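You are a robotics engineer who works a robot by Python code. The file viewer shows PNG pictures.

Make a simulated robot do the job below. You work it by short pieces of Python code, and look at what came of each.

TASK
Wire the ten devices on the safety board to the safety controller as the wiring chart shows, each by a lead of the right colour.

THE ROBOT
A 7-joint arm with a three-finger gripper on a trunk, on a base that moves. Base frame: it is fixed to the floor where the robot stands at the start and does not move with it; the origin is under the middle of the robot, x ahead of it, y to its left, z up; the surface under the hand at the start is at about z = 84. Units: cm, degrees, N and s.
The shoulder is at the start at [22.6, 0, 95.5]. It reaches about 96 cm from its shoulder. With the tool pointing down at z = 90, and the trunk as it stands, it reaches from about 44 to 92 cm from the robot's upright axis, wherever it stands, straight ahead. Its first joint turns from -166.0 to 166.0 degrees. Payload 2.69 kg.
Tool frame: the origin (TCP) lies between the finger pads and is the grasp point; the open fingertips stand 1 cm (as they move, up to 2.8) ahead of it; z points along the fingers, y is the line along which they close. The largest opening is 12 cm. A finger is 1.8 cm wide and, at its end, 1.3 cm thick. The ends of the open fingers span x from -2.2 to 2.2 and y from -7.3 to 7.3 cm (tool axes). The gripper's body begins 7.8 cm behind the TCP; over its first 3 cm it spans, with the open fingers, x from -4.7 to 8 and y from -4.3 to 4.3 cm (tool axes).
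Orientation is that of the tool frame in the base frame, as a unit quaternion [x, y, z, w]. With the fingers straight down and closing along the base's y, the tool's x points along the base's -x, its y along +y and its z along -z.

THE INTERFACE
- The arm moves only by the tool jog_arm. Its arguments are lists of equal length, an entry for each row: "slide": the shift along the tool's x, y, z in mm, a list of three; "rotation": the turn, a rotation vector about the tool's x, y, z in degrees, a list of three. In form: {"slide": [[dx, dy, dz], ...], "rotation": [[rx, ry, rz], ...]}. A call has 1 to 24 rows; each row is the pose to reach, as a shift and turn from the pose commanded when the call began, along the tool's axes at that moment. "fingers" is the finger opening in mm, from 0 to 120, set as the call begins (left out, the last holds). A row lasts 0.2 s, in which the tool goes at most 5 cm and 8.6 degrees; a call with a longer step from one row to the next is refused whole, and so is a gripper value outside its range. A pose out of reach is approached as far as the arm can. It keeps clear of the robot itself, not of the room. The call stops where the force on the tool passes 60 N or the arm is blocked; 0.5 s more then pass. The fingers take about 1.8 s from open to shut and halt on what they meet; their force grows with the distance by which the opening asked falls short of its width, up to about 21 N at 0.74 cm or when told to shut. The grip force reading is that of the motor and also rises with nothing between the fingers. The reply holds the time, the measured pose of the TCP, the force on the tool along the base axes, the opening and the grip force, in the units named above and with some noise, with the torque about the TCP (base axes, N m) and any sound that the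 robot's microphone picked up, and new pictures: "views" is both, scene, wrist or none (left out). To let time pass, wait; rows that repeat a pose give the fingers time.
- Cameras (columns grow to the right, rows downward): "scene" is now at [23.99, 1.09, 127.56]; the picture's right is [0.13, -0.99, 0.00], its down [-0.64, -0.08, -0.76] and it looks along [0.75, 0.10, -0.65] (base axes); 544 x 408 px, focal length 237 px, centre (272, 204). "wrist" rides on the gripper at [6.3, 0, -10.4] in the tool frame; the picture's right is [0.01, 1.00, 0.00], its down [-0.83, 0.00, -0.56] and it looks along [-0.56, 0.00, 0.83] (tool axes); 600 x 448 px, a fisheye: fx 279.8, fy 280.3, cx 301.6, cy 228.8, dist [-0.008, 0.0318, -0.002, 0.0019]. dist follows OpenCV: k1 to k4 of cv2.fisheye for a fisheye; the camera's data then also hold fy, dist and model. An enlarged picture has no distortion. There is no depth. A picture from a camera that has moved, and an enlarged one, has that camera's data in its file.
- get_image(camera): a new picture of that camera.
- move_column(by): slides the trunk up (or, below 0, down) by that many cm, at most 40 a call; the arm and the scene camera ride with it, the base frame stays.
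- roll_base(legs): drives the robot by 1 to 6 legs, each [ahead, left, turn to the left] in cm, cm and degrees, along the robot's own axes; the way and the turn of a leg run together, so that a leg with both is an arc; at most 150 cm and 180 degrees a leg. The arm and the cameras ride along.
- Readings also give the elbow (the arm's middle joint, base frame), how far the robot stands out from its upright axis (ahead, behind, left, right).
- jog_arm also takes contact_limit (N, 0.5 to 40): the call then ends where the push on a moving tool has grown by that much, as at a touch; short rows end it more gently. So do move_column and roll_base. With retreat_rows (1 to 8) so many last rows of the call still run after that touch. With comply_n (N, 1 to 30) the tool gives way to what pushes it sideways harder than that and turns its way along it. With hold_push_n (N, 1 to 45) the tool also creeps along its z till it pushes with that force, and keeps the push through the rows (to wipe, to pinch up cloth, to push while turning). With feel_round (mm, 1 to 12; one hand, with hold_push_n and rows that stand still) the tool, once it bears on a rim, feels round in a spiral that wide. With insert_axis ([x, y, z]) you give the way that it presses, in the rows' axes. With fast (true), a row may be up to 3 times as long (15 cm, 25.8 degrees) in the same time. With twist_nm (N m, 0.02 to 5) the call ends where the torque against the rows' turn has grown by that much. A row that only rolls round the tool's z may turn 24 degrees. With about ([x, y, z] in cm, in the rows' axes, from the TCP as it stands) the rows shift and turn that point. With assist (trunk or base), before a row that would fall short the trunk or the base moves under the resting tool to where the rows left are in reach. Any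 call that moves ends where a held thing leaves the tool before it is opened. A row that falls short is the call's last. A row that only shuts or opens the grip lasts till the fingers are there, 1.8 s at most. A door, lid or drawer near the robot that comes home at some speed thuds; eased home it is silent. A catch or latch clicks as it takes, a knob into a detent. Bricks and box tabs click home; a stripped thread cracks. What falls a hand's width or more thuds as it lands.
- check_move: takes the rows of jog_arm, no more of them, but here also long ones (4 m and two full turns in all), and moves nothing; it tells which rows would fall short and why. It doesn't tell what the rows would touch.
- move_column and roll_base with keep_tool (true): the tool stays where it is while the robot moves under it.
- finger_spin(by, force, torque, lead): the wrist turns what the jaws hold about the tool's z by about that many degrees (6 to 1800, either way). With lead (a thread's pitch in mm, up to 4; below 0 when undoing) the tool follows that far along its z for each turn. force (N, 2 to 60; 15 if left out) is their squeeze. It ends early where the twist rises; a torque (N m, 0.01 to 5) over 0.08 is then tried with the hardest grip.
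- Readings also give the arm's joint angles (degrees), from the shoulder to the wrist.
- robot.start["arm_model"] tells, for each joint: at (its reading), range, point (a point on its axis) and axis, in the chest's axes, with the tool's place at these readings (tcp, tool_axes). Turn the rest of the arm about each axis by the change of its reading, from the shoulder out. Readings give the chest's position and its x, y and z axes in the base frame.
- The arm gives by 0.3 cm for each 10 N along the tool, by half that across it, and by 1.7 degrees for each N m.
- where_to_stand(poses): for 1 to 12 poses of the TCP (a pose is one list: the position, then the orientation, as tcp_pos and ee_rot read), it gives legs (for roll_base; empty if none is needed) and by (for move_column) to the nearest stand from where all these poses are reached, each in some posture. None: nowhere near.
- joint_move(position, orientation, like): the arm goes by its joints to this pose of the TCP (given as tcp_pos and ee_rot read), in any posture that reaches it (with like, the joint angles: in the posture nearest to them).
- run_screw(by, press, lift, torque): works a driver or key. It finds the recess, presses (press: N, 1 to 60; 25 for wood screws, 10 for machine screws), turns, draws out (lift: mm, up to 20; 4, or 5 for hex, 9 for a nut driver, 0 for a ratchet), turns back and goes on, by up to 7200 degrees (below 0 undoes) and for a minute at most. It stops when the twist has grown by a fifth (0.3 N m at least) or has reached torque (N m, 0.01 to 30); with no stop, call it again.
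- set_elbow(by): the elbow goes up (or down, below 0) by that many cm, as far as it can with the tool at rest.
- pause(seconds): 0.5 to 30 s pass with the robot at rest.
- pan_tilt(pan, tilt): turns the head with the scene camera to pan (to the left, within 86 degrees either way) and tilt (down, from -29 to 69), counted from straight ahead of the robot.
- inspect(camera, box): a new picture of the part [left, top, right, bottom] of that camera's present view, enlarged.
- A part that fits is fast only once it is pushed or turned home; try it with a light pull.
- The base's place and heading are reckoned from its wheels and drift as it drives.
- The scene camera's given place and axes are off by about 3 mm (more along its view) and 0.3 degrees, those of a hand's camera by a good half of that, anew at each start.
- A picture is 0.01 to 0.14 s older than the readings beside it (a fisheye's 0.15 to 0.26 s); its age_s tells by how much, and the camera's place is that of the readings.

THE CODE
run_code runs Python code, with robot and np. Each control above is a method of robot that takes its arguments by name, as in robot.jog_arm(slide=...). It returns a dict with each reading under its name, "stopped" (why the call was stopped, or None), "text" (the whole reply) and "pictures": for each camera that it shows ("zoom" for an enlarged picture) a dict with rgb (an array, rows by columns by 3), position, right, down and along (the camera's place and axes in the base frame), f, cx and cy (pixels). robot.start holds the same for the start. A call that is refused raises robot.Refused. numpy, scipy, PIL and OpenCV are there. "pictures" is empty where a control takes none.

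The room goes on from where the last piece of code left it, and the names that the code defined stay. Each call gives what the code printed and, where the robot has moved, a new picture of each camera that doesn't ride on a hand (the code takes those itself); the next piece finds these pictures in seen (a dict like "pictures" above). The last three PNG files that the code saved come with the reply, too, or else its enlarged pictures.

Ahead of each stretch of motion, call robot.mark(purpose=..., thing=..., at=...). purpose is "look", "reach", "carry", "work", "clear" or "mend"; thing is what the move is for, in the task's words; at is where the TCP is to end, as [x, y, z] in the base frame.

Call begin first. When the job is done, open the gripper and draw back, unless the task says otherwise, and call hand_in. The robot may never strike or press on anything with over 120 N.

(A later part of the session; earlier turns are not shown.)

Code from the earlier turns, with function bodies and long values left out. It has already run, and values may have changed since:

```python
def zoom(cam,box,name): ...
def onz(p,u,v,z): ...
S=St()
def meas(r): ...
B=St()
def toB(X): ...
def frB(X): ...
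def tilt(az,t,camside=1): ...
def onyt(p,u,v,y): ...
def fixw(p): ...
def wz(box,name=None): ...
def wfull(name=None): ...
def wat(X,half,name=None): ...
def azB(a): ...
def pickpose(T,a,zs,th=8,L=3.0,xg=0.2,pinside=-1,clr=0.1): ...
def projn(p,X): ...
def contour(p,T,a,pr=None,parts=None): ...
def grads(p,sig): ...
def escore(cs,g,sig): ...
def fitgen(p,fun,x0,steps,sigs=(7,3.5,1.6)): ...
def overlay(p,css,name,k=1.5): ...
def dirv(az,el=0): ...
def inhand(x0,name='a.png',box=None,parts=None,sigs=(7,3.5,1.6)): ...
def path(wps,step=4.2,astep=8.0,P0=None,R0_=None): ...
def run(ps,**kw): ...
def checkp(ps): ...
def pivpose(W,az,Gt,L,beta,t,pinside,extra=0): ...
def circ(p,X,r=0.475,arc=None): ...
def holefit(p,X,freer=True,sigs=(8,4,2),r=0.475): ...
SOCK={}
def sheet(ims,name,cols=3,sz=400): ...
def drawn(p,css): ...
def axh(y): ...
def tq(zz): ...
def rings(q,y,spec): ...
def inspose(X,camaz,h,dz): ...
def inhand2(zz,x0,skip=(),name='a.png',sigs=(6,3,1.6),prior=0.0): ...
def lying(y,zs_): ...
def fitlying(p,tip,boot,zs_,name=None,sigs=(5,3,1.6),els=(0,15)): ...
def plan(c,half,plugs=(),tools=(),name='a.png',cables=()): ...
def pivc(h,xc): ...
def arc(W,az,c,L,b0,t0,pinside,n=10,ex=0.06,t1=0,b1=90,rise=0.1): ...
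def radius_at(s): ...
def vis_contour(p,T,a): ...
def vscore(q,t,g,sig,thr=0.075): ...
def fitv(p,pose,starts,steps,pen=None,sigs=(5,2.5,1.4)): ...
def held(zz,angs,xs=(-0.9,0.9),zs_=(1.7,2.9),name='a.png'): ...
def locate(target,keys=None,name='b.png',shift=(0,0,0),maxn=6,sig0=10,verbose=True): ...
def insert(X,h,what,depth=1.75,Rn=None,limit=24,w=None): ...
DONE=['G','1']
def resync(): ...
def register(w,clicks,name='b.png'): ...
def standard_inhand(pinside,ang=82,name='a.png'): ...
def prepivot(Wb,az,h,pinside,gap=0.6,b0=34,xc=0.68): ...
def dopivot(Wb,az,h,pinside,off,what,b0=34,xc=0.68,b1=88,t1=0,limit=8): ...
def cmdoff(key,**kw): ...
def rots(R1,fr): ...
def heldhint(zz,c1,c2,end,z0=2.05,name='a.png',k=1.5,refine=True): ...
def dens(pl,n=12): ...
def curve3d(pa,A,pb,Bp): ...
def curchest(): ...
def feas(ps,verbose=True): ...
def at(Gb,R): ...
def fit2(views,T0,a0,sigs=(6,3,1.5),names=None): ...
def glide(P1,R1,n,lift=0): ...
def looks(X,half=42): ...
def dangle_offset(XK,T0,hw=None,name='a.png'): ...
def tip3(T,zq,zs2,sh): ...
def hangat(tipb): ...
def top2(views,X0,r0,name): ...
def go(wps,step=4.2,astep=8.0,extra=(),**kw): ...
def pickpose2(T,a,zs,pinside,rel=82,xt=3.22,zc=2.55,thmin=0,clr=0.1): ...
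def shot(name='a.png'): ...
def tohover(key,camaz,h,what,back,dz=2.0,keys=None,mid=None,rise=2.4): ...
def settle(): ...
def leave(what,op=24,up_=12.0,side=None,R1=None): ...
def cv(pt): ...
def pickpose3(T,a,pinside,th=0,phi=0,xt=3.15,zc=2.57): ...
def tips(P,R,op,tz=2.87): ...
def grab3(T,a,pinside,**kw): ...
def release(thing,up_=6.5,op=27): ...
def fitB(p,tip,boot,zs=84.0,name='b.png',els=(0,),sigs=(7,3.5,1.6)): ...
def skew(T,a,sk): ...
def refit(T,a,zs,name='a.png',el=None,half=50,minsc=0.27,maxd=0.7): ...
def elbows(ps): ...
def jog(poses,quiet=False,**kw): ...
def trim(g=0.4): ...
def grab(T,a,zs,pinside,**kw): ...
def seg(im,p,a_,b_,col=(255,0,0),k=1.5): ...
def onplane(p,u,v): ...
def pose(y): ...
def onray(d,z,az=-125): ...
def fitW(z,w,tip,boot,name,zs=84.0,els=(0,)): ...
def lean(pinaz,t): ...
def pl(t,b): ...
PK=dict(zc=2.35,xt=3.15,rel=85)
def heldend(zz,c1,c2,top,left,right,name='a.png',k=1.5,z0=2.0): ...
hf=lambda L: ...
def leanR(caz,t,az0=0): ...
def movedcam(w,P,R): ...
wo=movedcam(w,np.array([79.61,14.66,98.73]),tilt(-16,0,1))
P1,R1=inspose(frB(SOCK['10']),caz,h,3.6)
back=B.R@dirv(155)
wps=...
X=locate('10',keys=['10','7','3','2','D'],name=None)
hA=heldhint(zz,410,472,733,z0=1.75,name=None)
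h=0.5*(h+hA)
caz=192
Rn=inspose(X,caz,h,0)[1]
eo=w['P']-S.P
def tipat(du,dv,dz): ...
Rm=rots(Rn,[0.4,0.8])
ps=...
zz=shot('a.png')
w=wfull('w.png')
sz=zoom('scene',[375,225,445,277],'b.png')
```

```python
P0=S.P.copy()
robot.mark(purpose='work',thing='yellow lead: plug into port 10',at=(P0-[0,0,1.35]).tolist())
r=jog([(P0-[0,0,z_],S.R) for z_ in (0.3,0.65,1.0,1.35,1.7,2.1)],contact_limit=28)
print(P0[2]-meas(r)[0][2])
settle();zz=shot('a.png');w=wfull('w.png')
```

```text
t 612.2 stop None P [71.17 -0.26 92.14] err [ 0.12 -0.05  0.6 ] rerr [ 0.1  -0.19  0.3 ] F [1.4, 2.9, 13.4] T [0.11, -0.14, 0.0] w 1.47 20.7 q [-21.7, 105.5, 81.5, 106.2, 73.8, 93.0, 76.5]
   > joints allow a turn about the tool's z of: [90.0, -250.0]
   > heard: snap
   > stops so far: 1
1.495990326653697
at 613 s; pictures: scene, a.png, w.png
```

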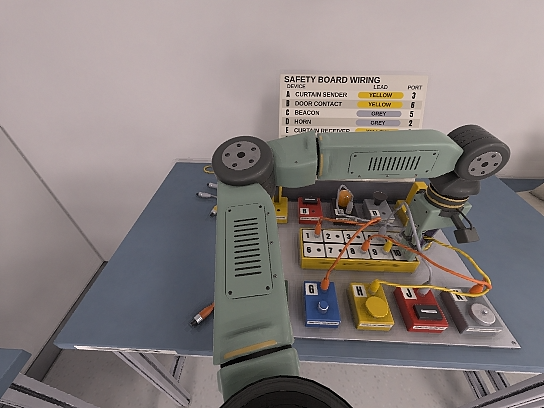

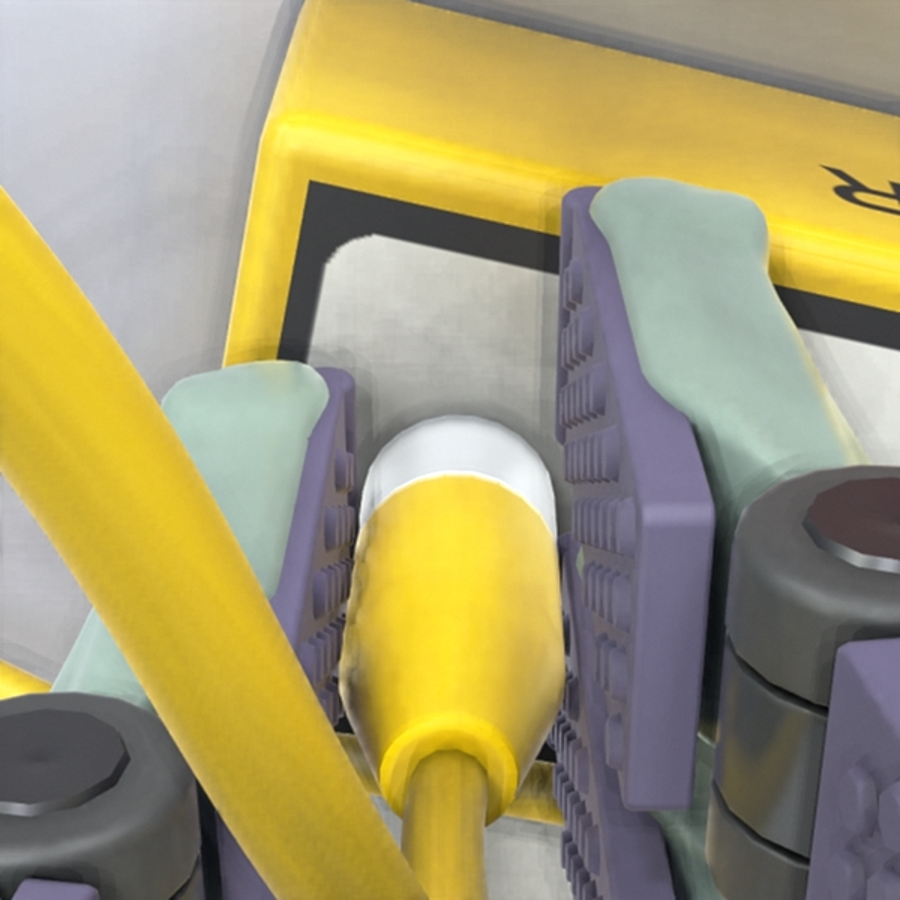

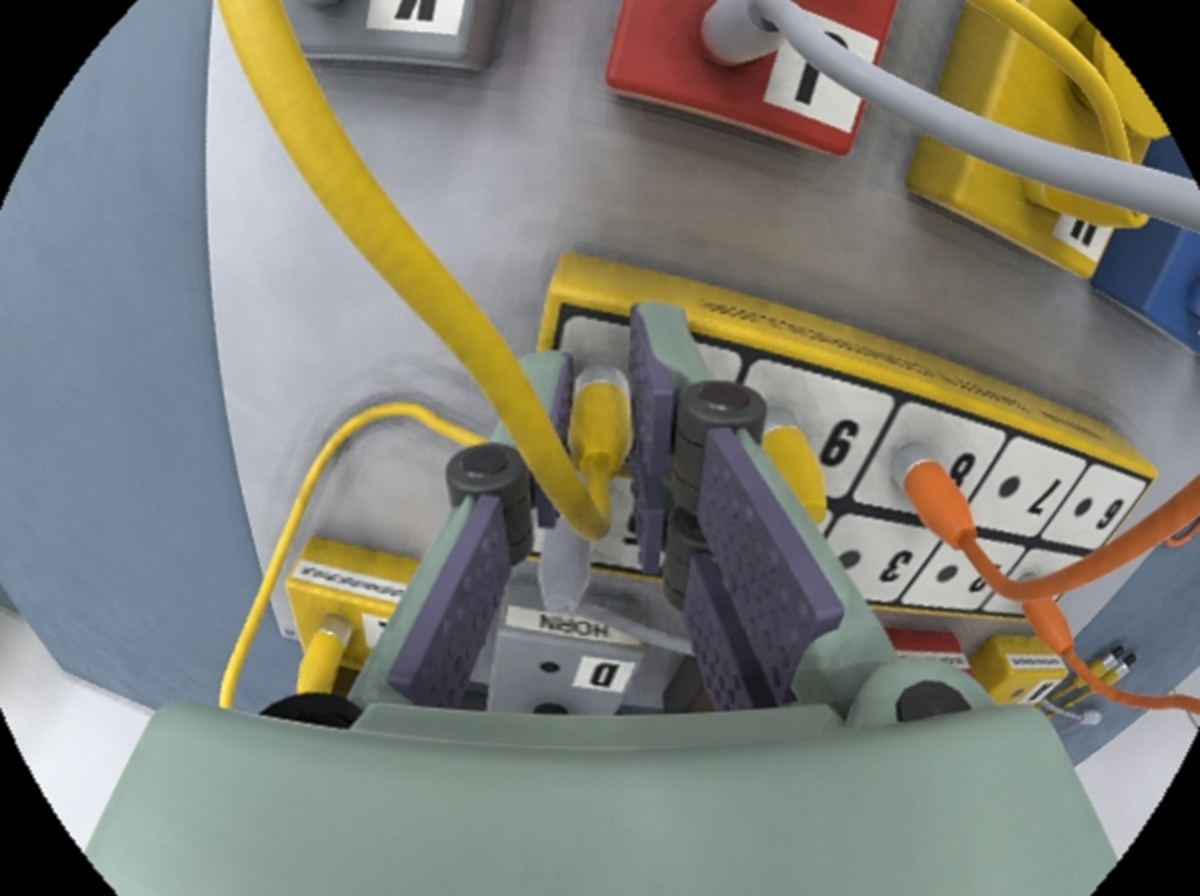

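```python
DONE.append('10')
release('yellow lead at port 10',13,22)
P0=S.P.copy()
r=jog(path([(P0+[0,0,4.5],S.R),(frB([3.5,-11,105]),tilt(205,0,1))],step=3.0),contact_limit=5)
settle();w=wfull('w.png');sz=zoom('scene',[300,170,520,335],'b.png')
```

```text
t 620.1 stop None P [ 77.42  -2.21 104.93] err [ 0.07 -0.12 -0.07] rerr [ 0.03 -0.23  0.05] F [-0.5, 0.1, 0.9] T [0.01, 0.01, -0.04] w 2.21 0.0 q [-15.4, 114.7, 77.5, 81.2, 66.9, 105.0, 78.2]
   > joints allow a turn about the tool's z of: [90.0, -250.0]
   > stops so far: 1
at 621 s; pictures: scene, w.png, b.png
```

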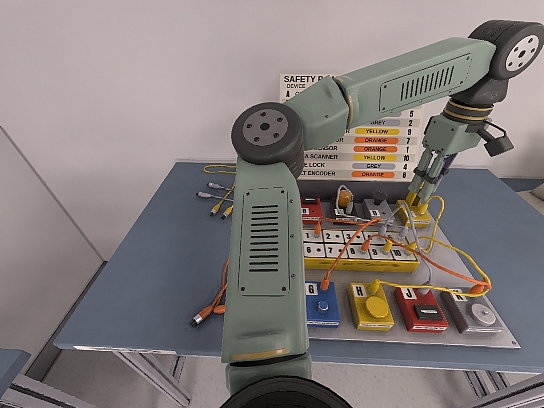

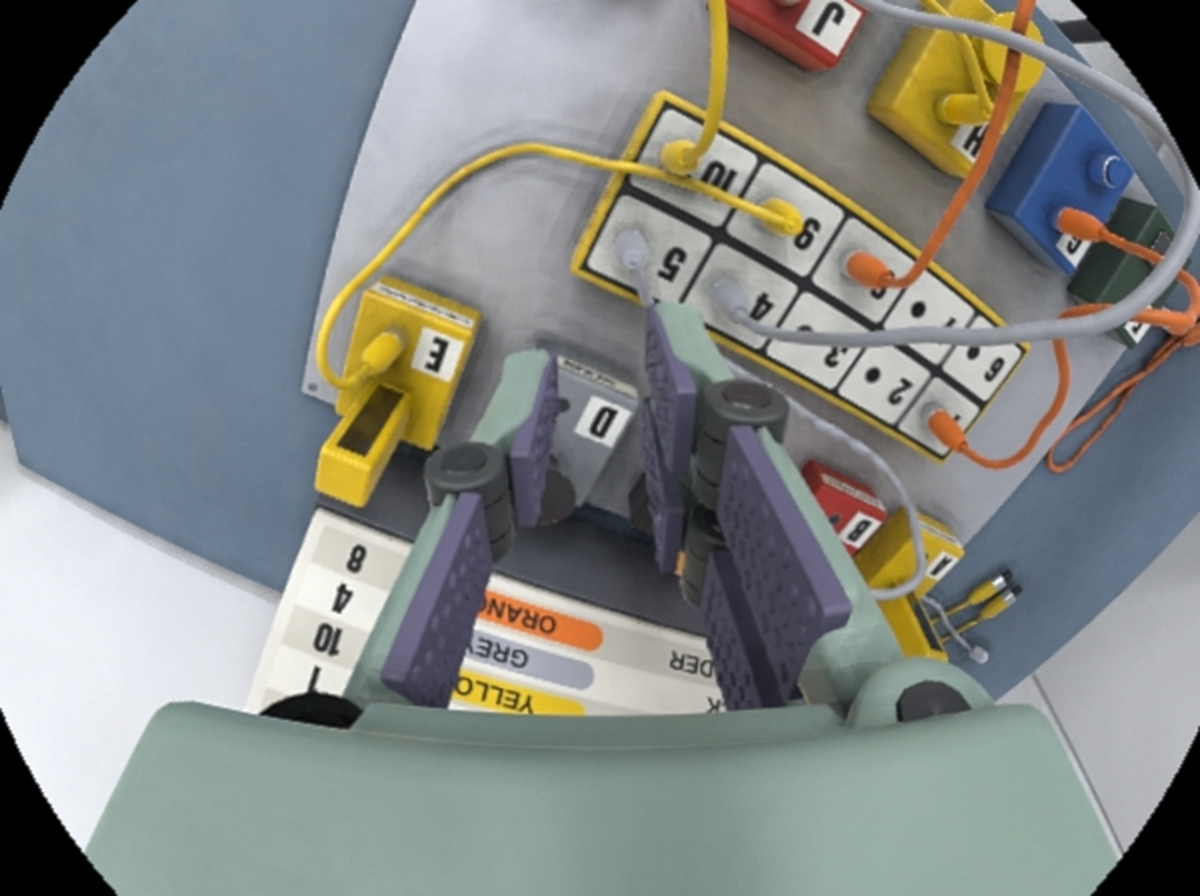

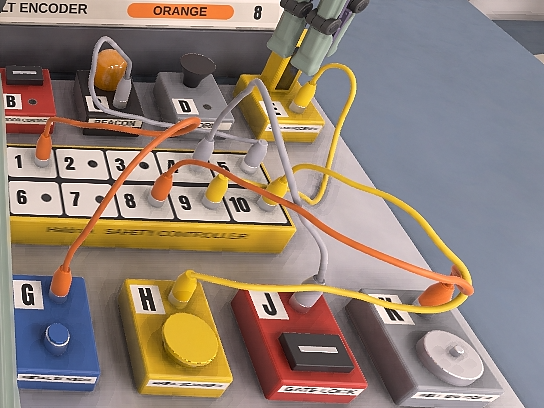

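```python
sz=zoom('scene',[180,290,236,332],'a.png')
print(toB(onz(sz,115,330,84.75)),toB(onz(sz,310,160,84.75)))
```

```text
[-18.6   37.25  84.75] [-14.87  34.04  84.75]
at 621 s; pictures: a.png
```

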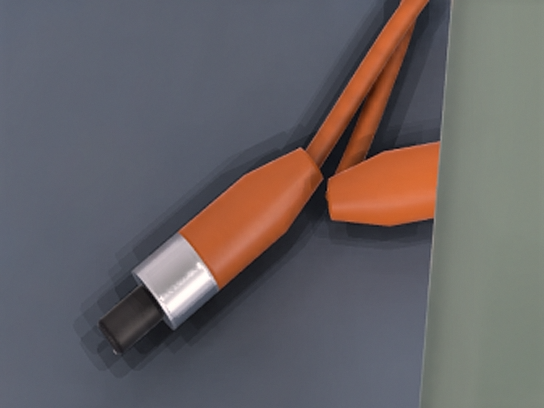

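```python
wo=movedcam(w,np.array([73.25,40.95,93.98]),tilt(-105,0,1))
t_=onz(wo,764/2,213/2,84.75);b_=onz(wo,806/2,333/2,84.75);print(toB(t_),toB(b_),toB(onz(sz,330,198,84.75)))
b2=onz(sz,330,198,84.75);ao=(t_-b_)/np.linalg.norm(t_-b_);To=b2+5.1*ao;print(toB(To),azB(ao))
P,R=pickpose2(To,ao,84.0,1,**PK)
trim()
wps=[(frB([5,2,107]),tilt(220,0,1)),(frB([2,17,105]),tilt(240,0,1)),(frB([-9,29,97]),tilt(258,0,1)),(P+[0,0,3],R)]
ps=path(wps);print(elbows(ps));print(checkp(ps+[(P,R)]));print(toB(curchest()[0]),S.last['text'])
```

```text
[-14.71  28.46  84.75] [-15.7   33.37  84.75] [-15.69  33.42  84.75]
[-14.68  28.42  84.75] -78.60686412067633
pick: tilt 5.0 finger clearance 0.1 tip in tool [3.15 0.   2.62]
[-43.87  55.14 105.79]
every row is in reach
[-49.93  20.22 102.2 ] time: 620.6
tcp_pos: [77.4, -2.2, 104.91]
ee_rot: [-0.128, 0.992, 0.0, 0.002]
wrist_force: [0.1, 0.3, 0.3]
mean force: [-0.13, -0.16, 0.37]
ft_torque: [-0.01, -0.02, 0.02]
grip_width: 2.21
finger_force: 0.1
joint angles: [-15.4, 114.7, 77.5, 81.3, 66.9, 104.9, 78.2]
elbow: [72.3, 31.92, 118.14]
trunk travel left (down, up): [-59.9, 1.5]
robot x, y, heading: [18.0, 41.18, -15.3]
stands out: [73.6, 30.6, 30.6, 31.8]
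chest position: [30.4, 38.22, 102.2]
chest axes: [[0.9637, -0.267, 0.0], [0.267, 0.9637, 0.0], [0.0, 0.0, 1.0]]
head pan, tilt: [7.4, 40.6]
stops so far: 1
at 621 s; pictures: scene
```

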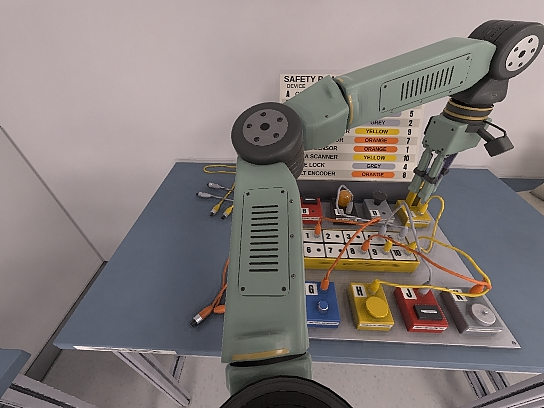

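```python
feas(ps[::3]+[(P,R)])
robot.mark(purpose='reach',thing='orange lead for F-7: first plug',at=P.tolist())
r=go(wps,extra=[(P,R)],fingers=22)
settle();w=wfull('w.png')
To,ao=refit(To,ao,84.0,el=0,maxd=1.0)
```

```text
[  4.    -9.16 105.47] [-18. 115.  77.  82.  66. 105.  77.] 0.0
[  4.9    2.56 107.  ] [-36. 115.  71.  91.  63. 107.  71.] 0.0
[  2.59  14.24 105.6 ] [-55. 112.  66. 102.  62. 107.  63.] 0.0
[ -2.57  24.03 101.76] [-74. 107.  63. 116.  62. 106.  57.] 0.0
[-10.36  29.82  95.7 ] [-93.  99.  63. 132.  64. 103.  48.] 0.0
[-15.34  31.71  90.08] [-106.   93.   68.  142.   68.   97.   35.] 0.0
[-15.34  31.71  87.08] [-107.   91.   73.  143.   73.   95.   35.] 0.0
t 624.2 stop None P [66.53 43.42 90.11] err [0.04 0.11 0.03] rerr [-0.19  0.22  0.24] F [0.3, 0.0, -0.1] T [-0.04, -0.01, 0.0] w 2.21 0.1 q [-108.2, 97.8, 69.6, 141.4, 65.8, 92.3, 37.3]
   > joints allow a turn about the tool's z of: [140.0, -60.0]
   > stops so far: 1
refit tip [-14.58  28.46  84.75] az -76.7 el 0 score 0.367 moved [0.1  0.04 0.  ]
at 625 s; pictures: scene, w.png, a.png
```

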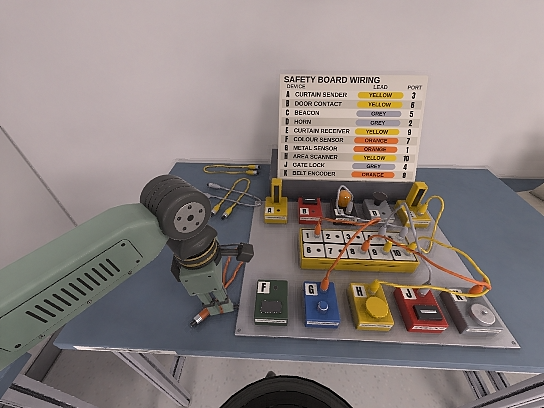

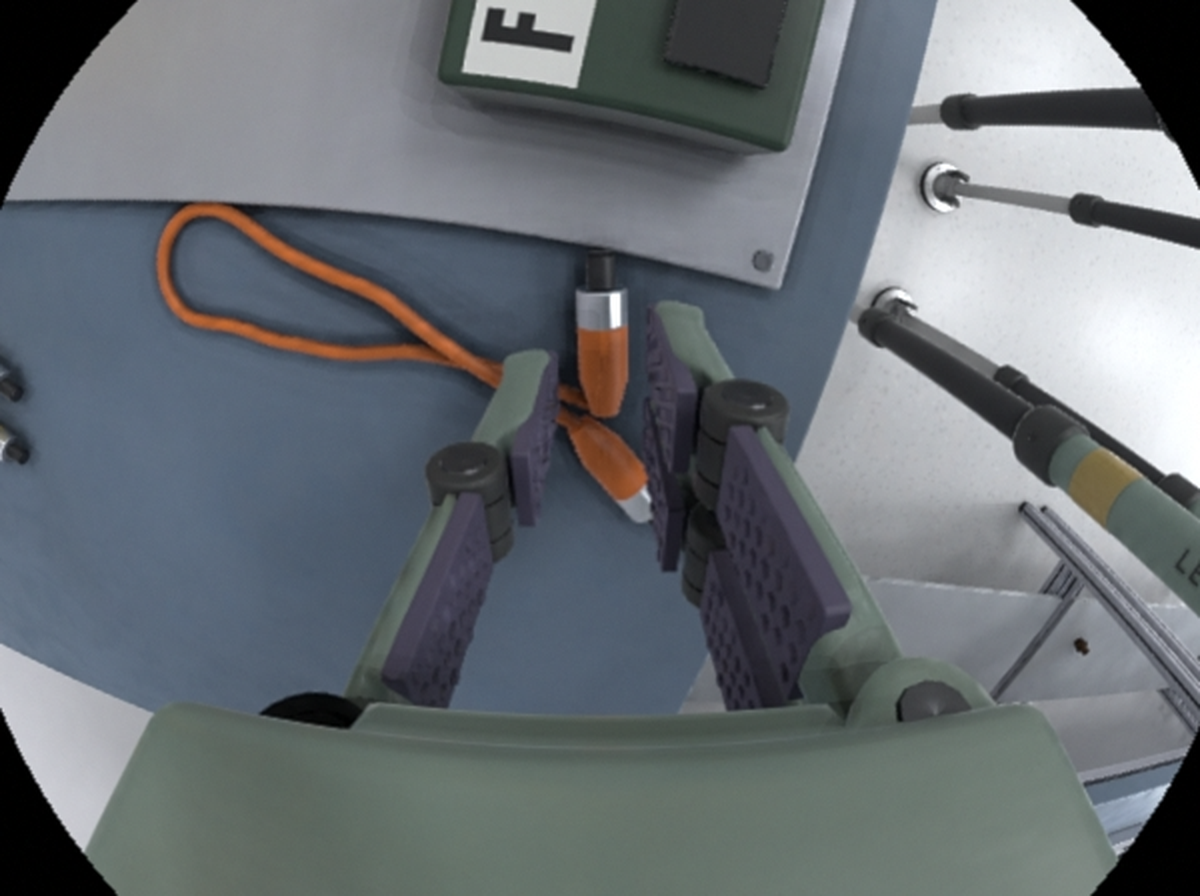

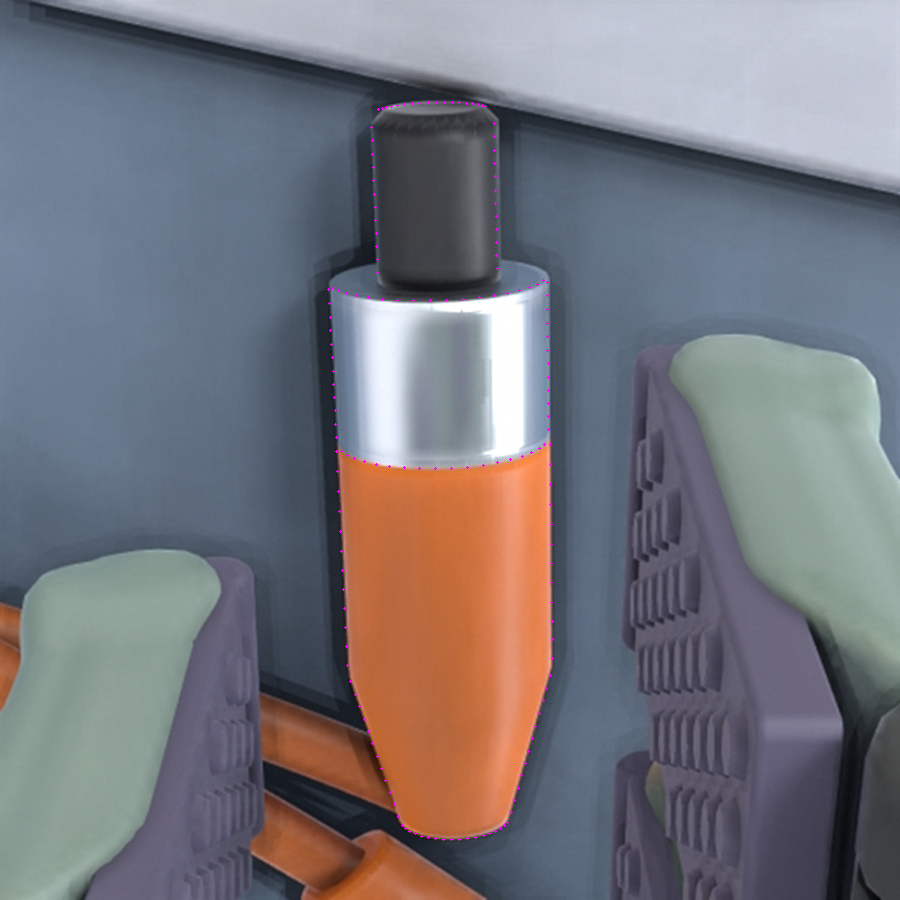

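```python
PK2=dict(zc=2.35,xt=3.0,rel=85)
h=grab(To,ao,84.0,1,**PK2);print(h)
settle();h,zz=standard_inhand(1,85,'b.png');print(pivc(h,0.68));w=wfull('w.png')
```

```text
pick: tilt 5.0 finger clearance 0.1 tip in tool [ 3.  -0.   2.6]
grip 1.49 5.8 z err -0.06108778870174092
[ 3.  -0.   2.6 85.   0. ]
held: tip [2.96 0.   2.56] angle [85.33 -0.12] G3 [-0.03  0.01  2.32] score 0.913
(array([0.68, 0.  , 2.38]), np.float64(2.283332325662612))
at 628 s; pictures: scene, b.png, w.png
```

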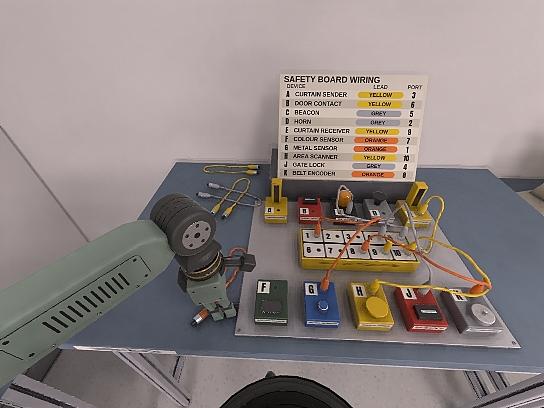

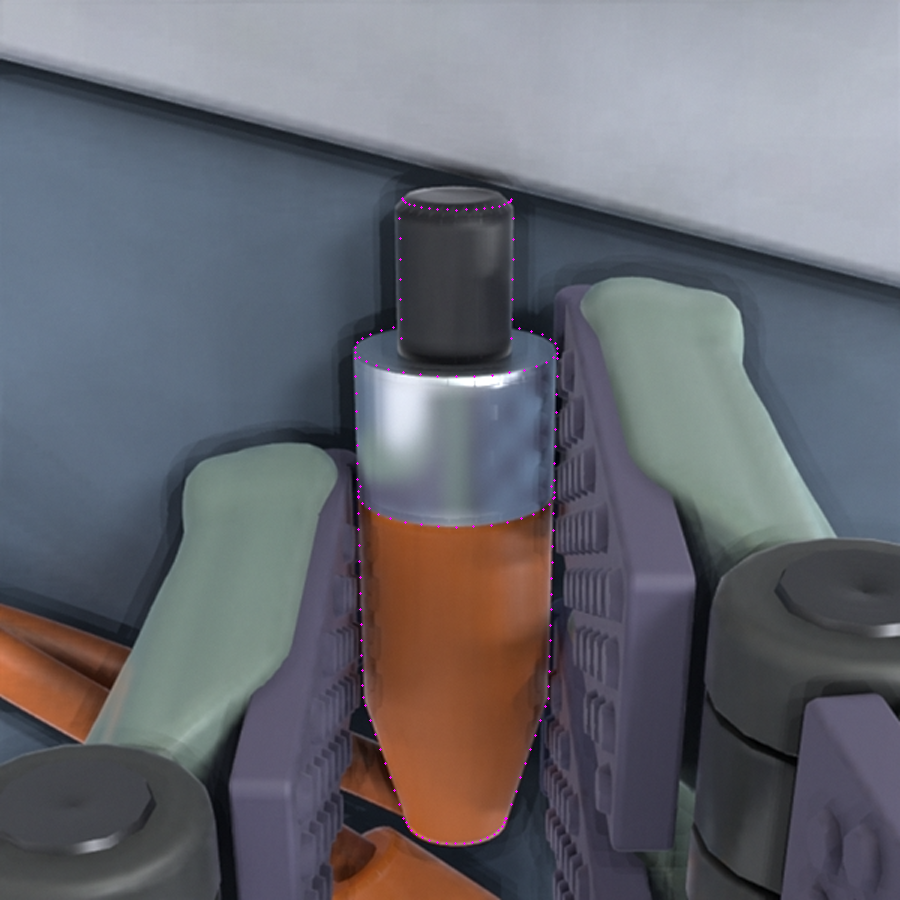

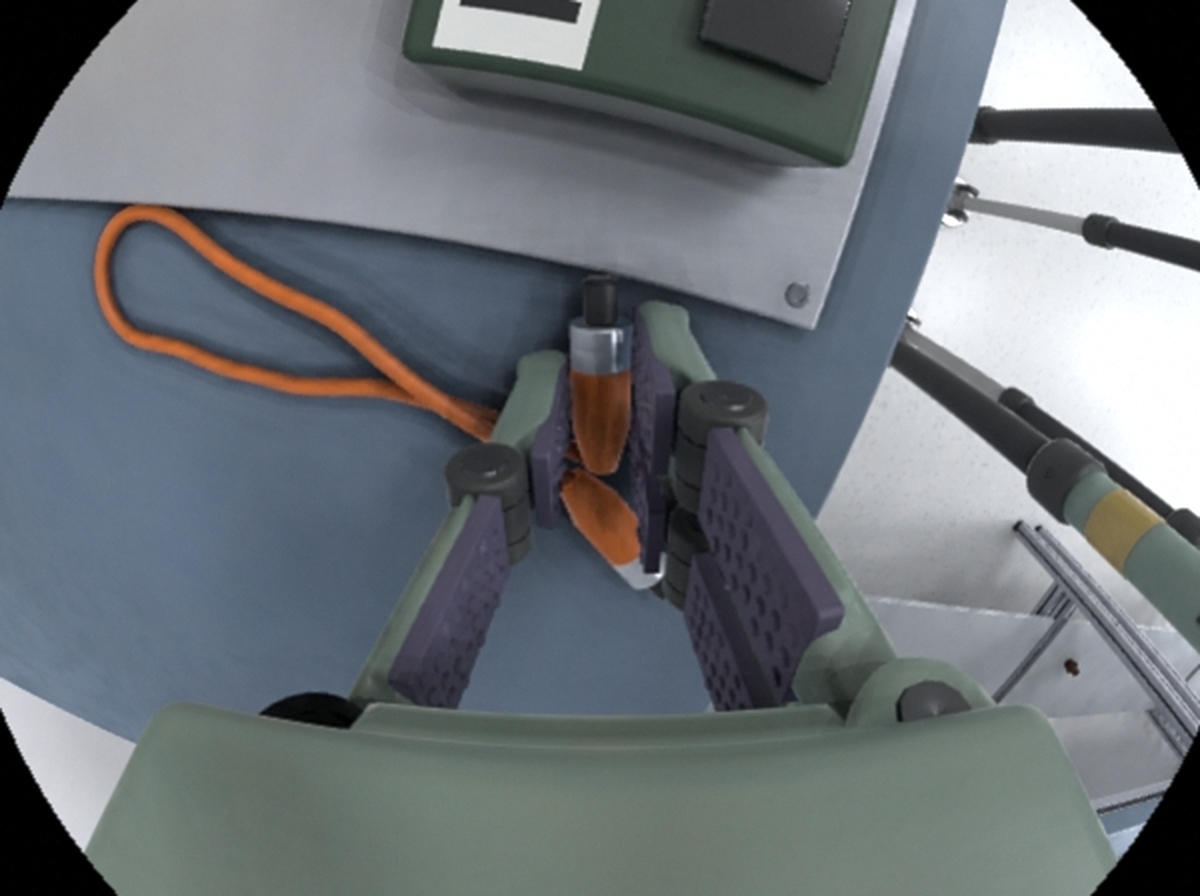

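```python
Wb=[-11.6,24.6,87.15];az=-86
P,R=prepivot(Wb,az,h,1)
Ph=P+[0,0,0.9]-0.6*(B.R@dirv(az))
wps=[(S.P+[0,0,2.2],rots(R,[0.15])[0]),(Ph,R)]
robot.mark(purpose='carry',thing='orange lead: first plug, to device F\'s side wall to stand it upright',at=Ph.tolist())
r=go(wps,extra=[(P,R)],step=3)
settle()
h2,zz=standard_inhand(1,85,'a.png')
off=cmdoff('F',keys=['F'])
w=wfull('w.png')
```

```text
t 629.6 stop None P [69.25 38.41 91.17] err [ 0.06  0.04 -0.23] rerr [-0.22 -0.1   0.04] F [-0.3, -0.6, -0.7] T [-0.03, 0.0, 0.02] w 1.49 6.5 q [-74.8, 115.8, 78.7, 140.8, 72.7, 105.2, 15.3]
   > joints allow a turn about the tool's z of: [160.0, -10.0]
   > stops so far: 1
held: tip [ 3.12 -0.02  2.18] angle [88.06 -0.14] G3 [ 0.12 -0.01  2.08] score 0.831
   F [0.04 0.22 0.  ] 0.463 0.49 True
offset of F [0.04 0.22 0.  ] from ['F']
commanded offset [-0.15  0.16  0.15]
at 630 s; pictures: scene, a.png, b.png, w.png
```

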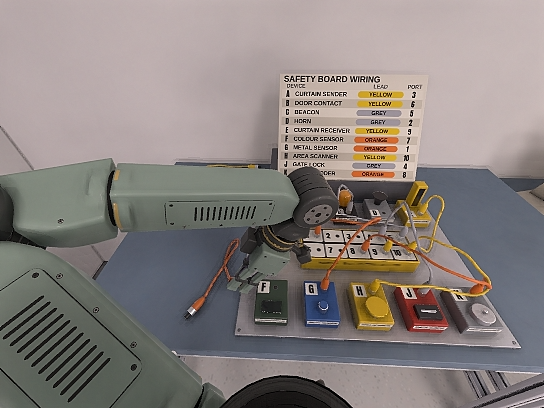

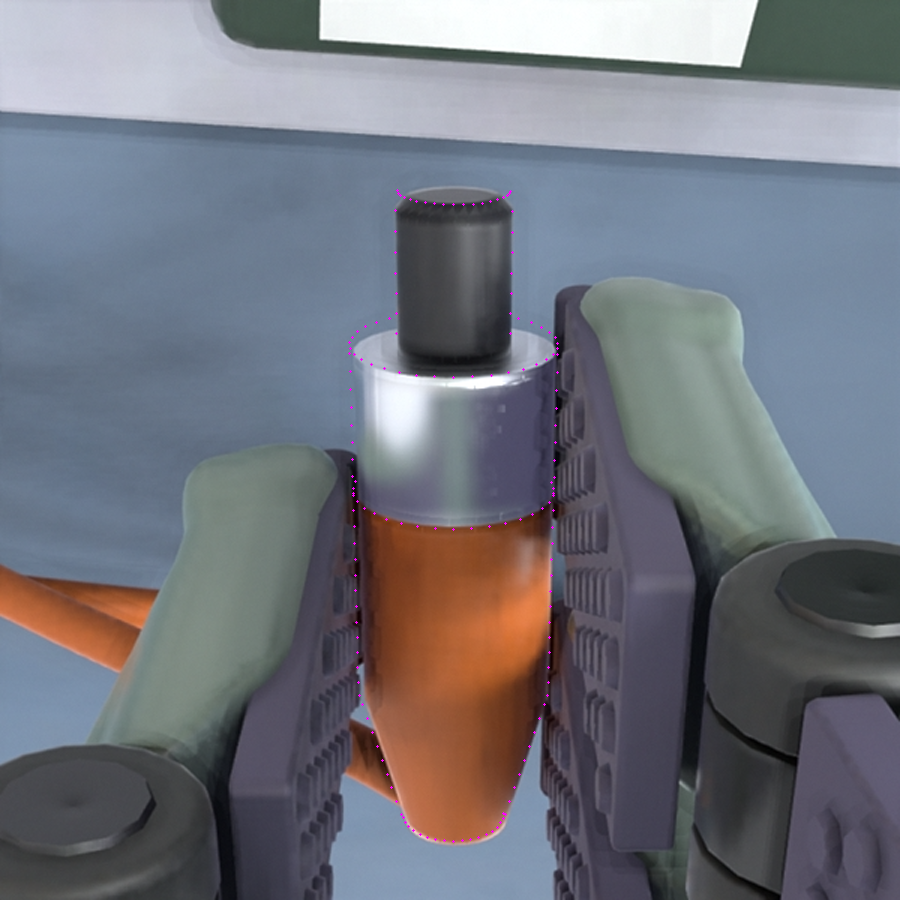

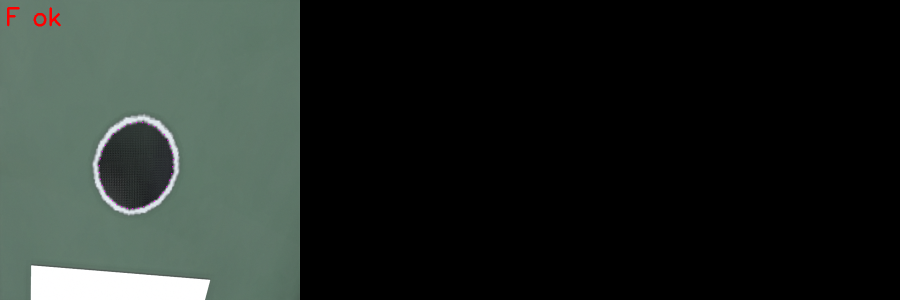

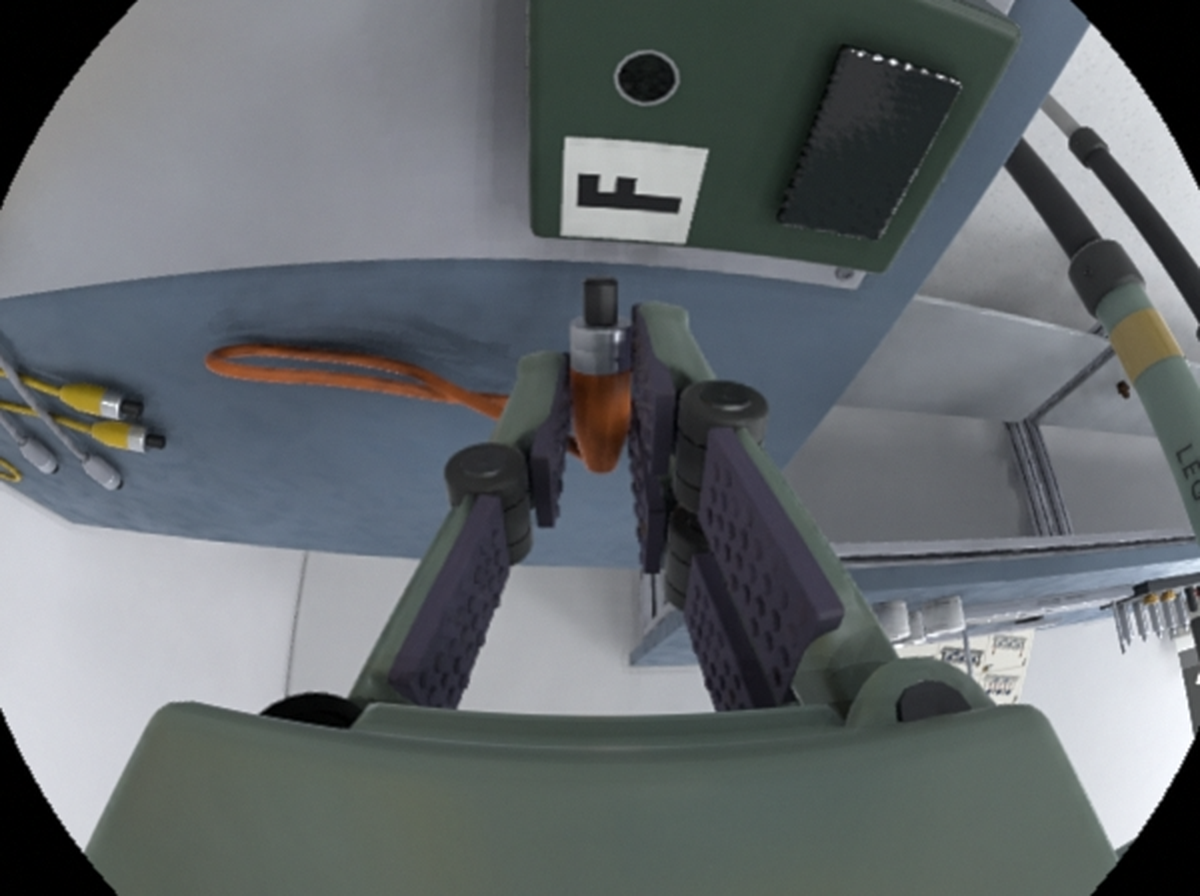

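```python
off[2]=0.05
r=dopivot(Wb,az,h,1,off,'orange lead, first plug',b1=86)
settle();zz=shot('a.png');w=wfull('w.png')
```

```text
t 633.4 stop None P [68.91 37.03 92.06] err [0.01 0.03 0.13] rerr [0.09 0.08 0.03] F [0.6, 2.2, -0.6] T [0.07, 0.01, -0.01] w 1.49 6.0 q [-89.8, 99.5, 67.0, 138.8, 66.2, 97.6, 28.4]
   > joints allow a turn about the tool's z of: [150.0, -70.0]
   > stops so far: 1
at 634 s; pictures: scene, a.png, w.png
```

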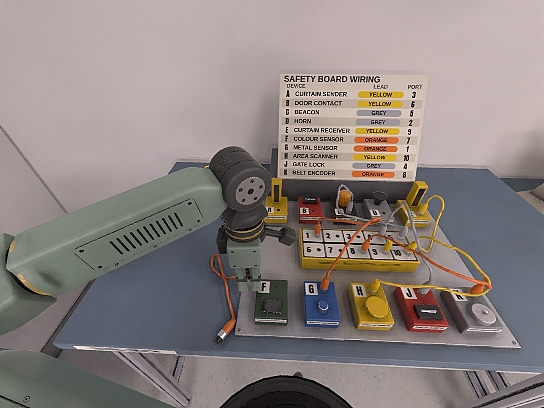

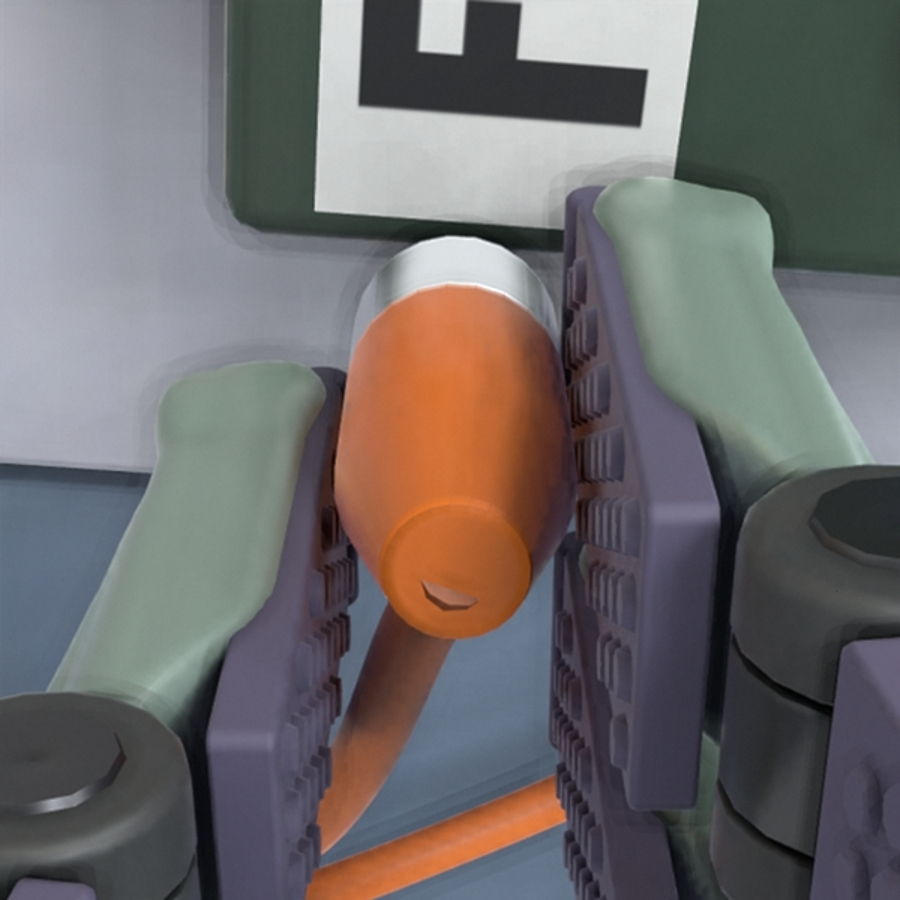

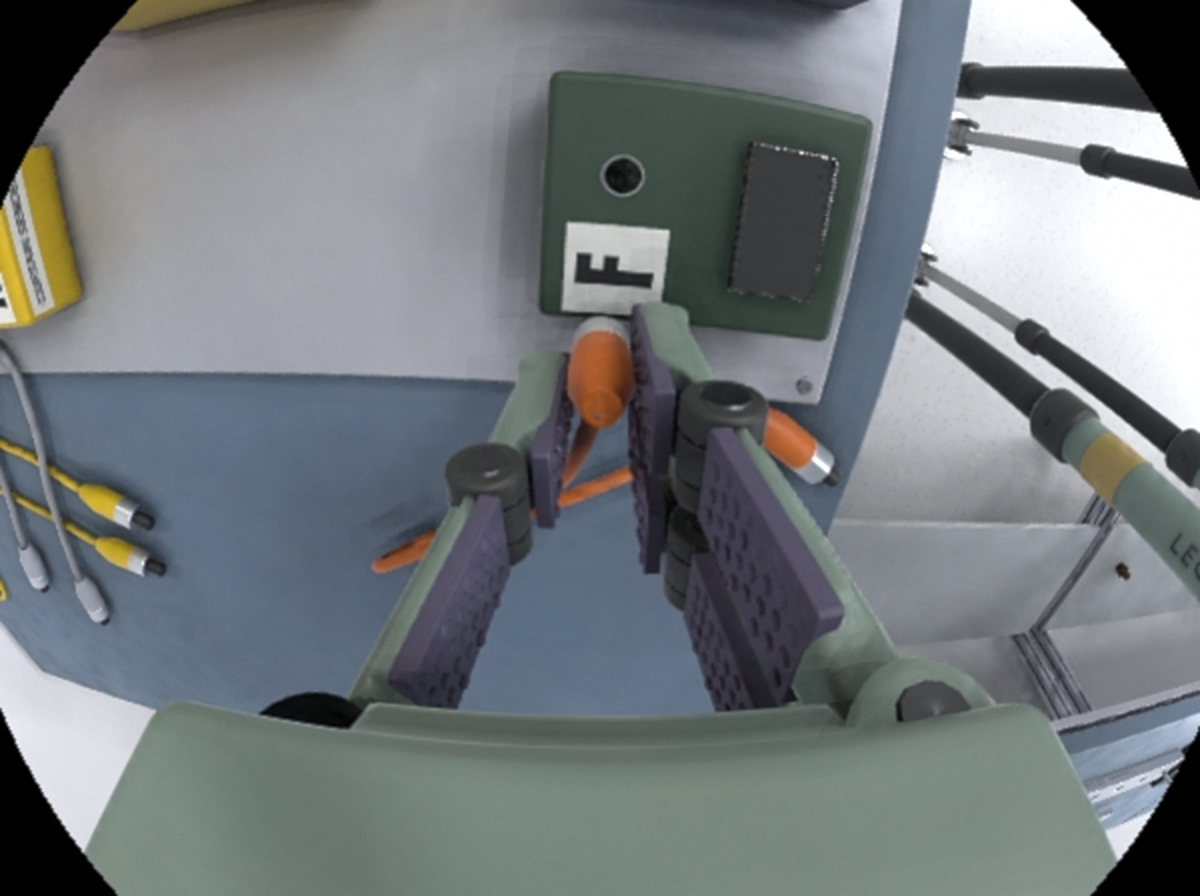

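```python
hA=heldend(zz,237,283,497,381,531,'c.png',z0=1.7)
hB=heldhint(zz,237,283,499,z0=1.7,name='b.png')
h=0.5*(hA+hB)
```

```text
end fit G3 [1.   0.01 1.57] angle -3.7922577164608837 tip [0.8  0.01 4.56] res [ 0.19 -0.25  0.05  0.17 -0.17 -0.53]
hint fit [ 0.94  0.02  1.7  -3.31  0.  ] [-0.07  0.09 -0.02 -0.02]
held: tip [0.81 0.01 4.6 ] angle [-2.95  0.08] G3 [0.97 0.01 1.61]
at 634 s; pictures: c.png, b.png
```

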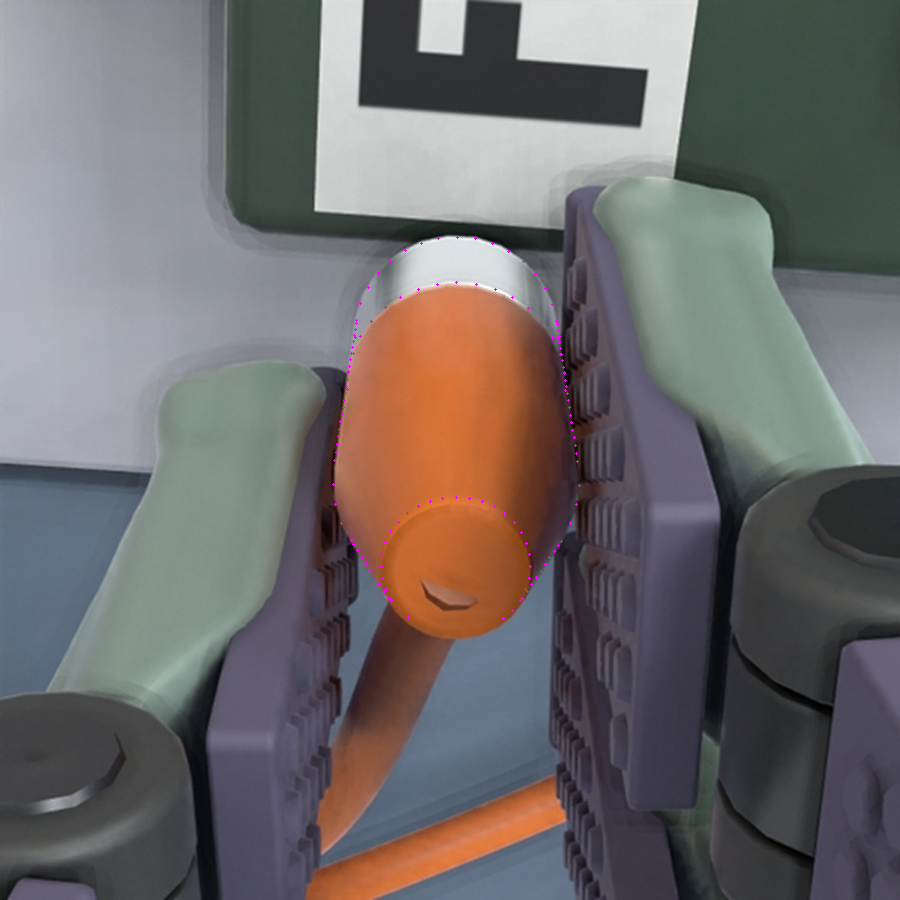

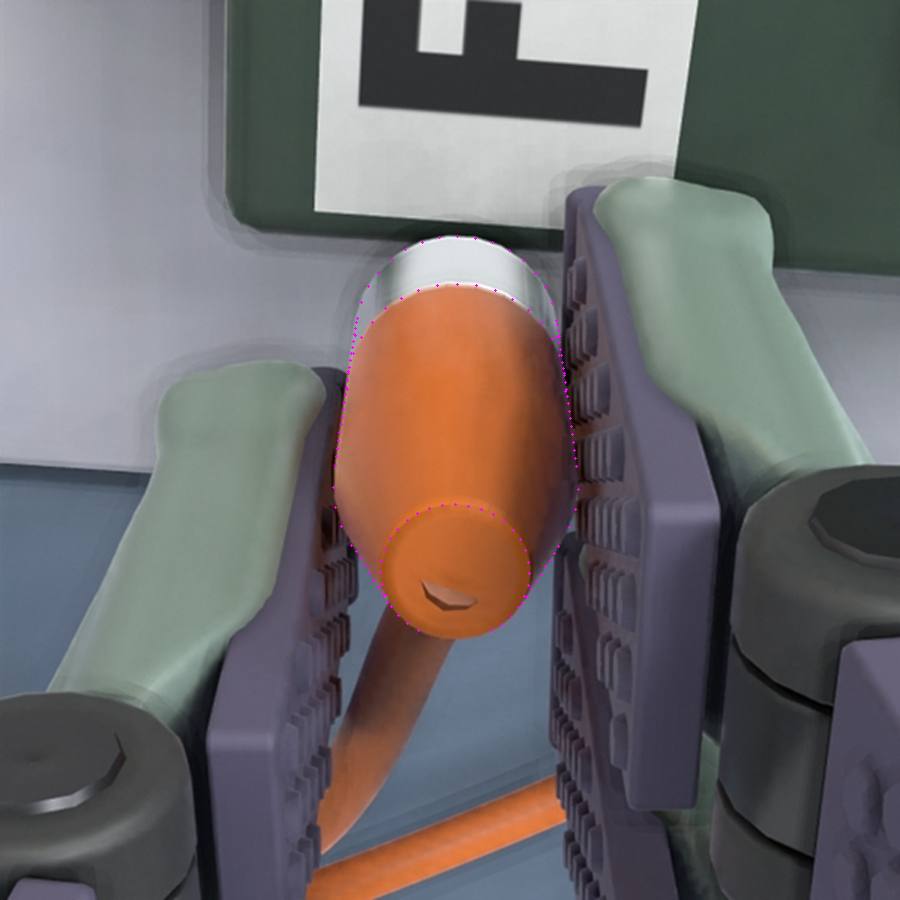

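```python
caz=-88
X,zz=tohover('F',caz,h,'orange lead: first plug to device F',-(B.R@dirv(az)),dz=2.0,keys=['F','6','7'],rise=2.4)
```

```text
t 635.5 stop None P [67.9  32.83 94.54] err [-0.11  0.05  0.01] rerr [0.22 0.18 0.07] F [0.4, 0.2, -0.3] T [0.01, -0.02, -0.02] w 1.49 18.7 q [-84.7, 101.5, 62.8, 138.1, 60.4, 95.8, 24.3]
   > joints allow a turn about the tool's z of: [150.0, -50.0]
   > stops so far: 1
   F [0.06 0.08 0.  ] 0.465 0.36 True
offset of F [0.06 0.08 0.  ] from ['F']
at 636 s; pictures: scene, a.png, b.png, w.png
```

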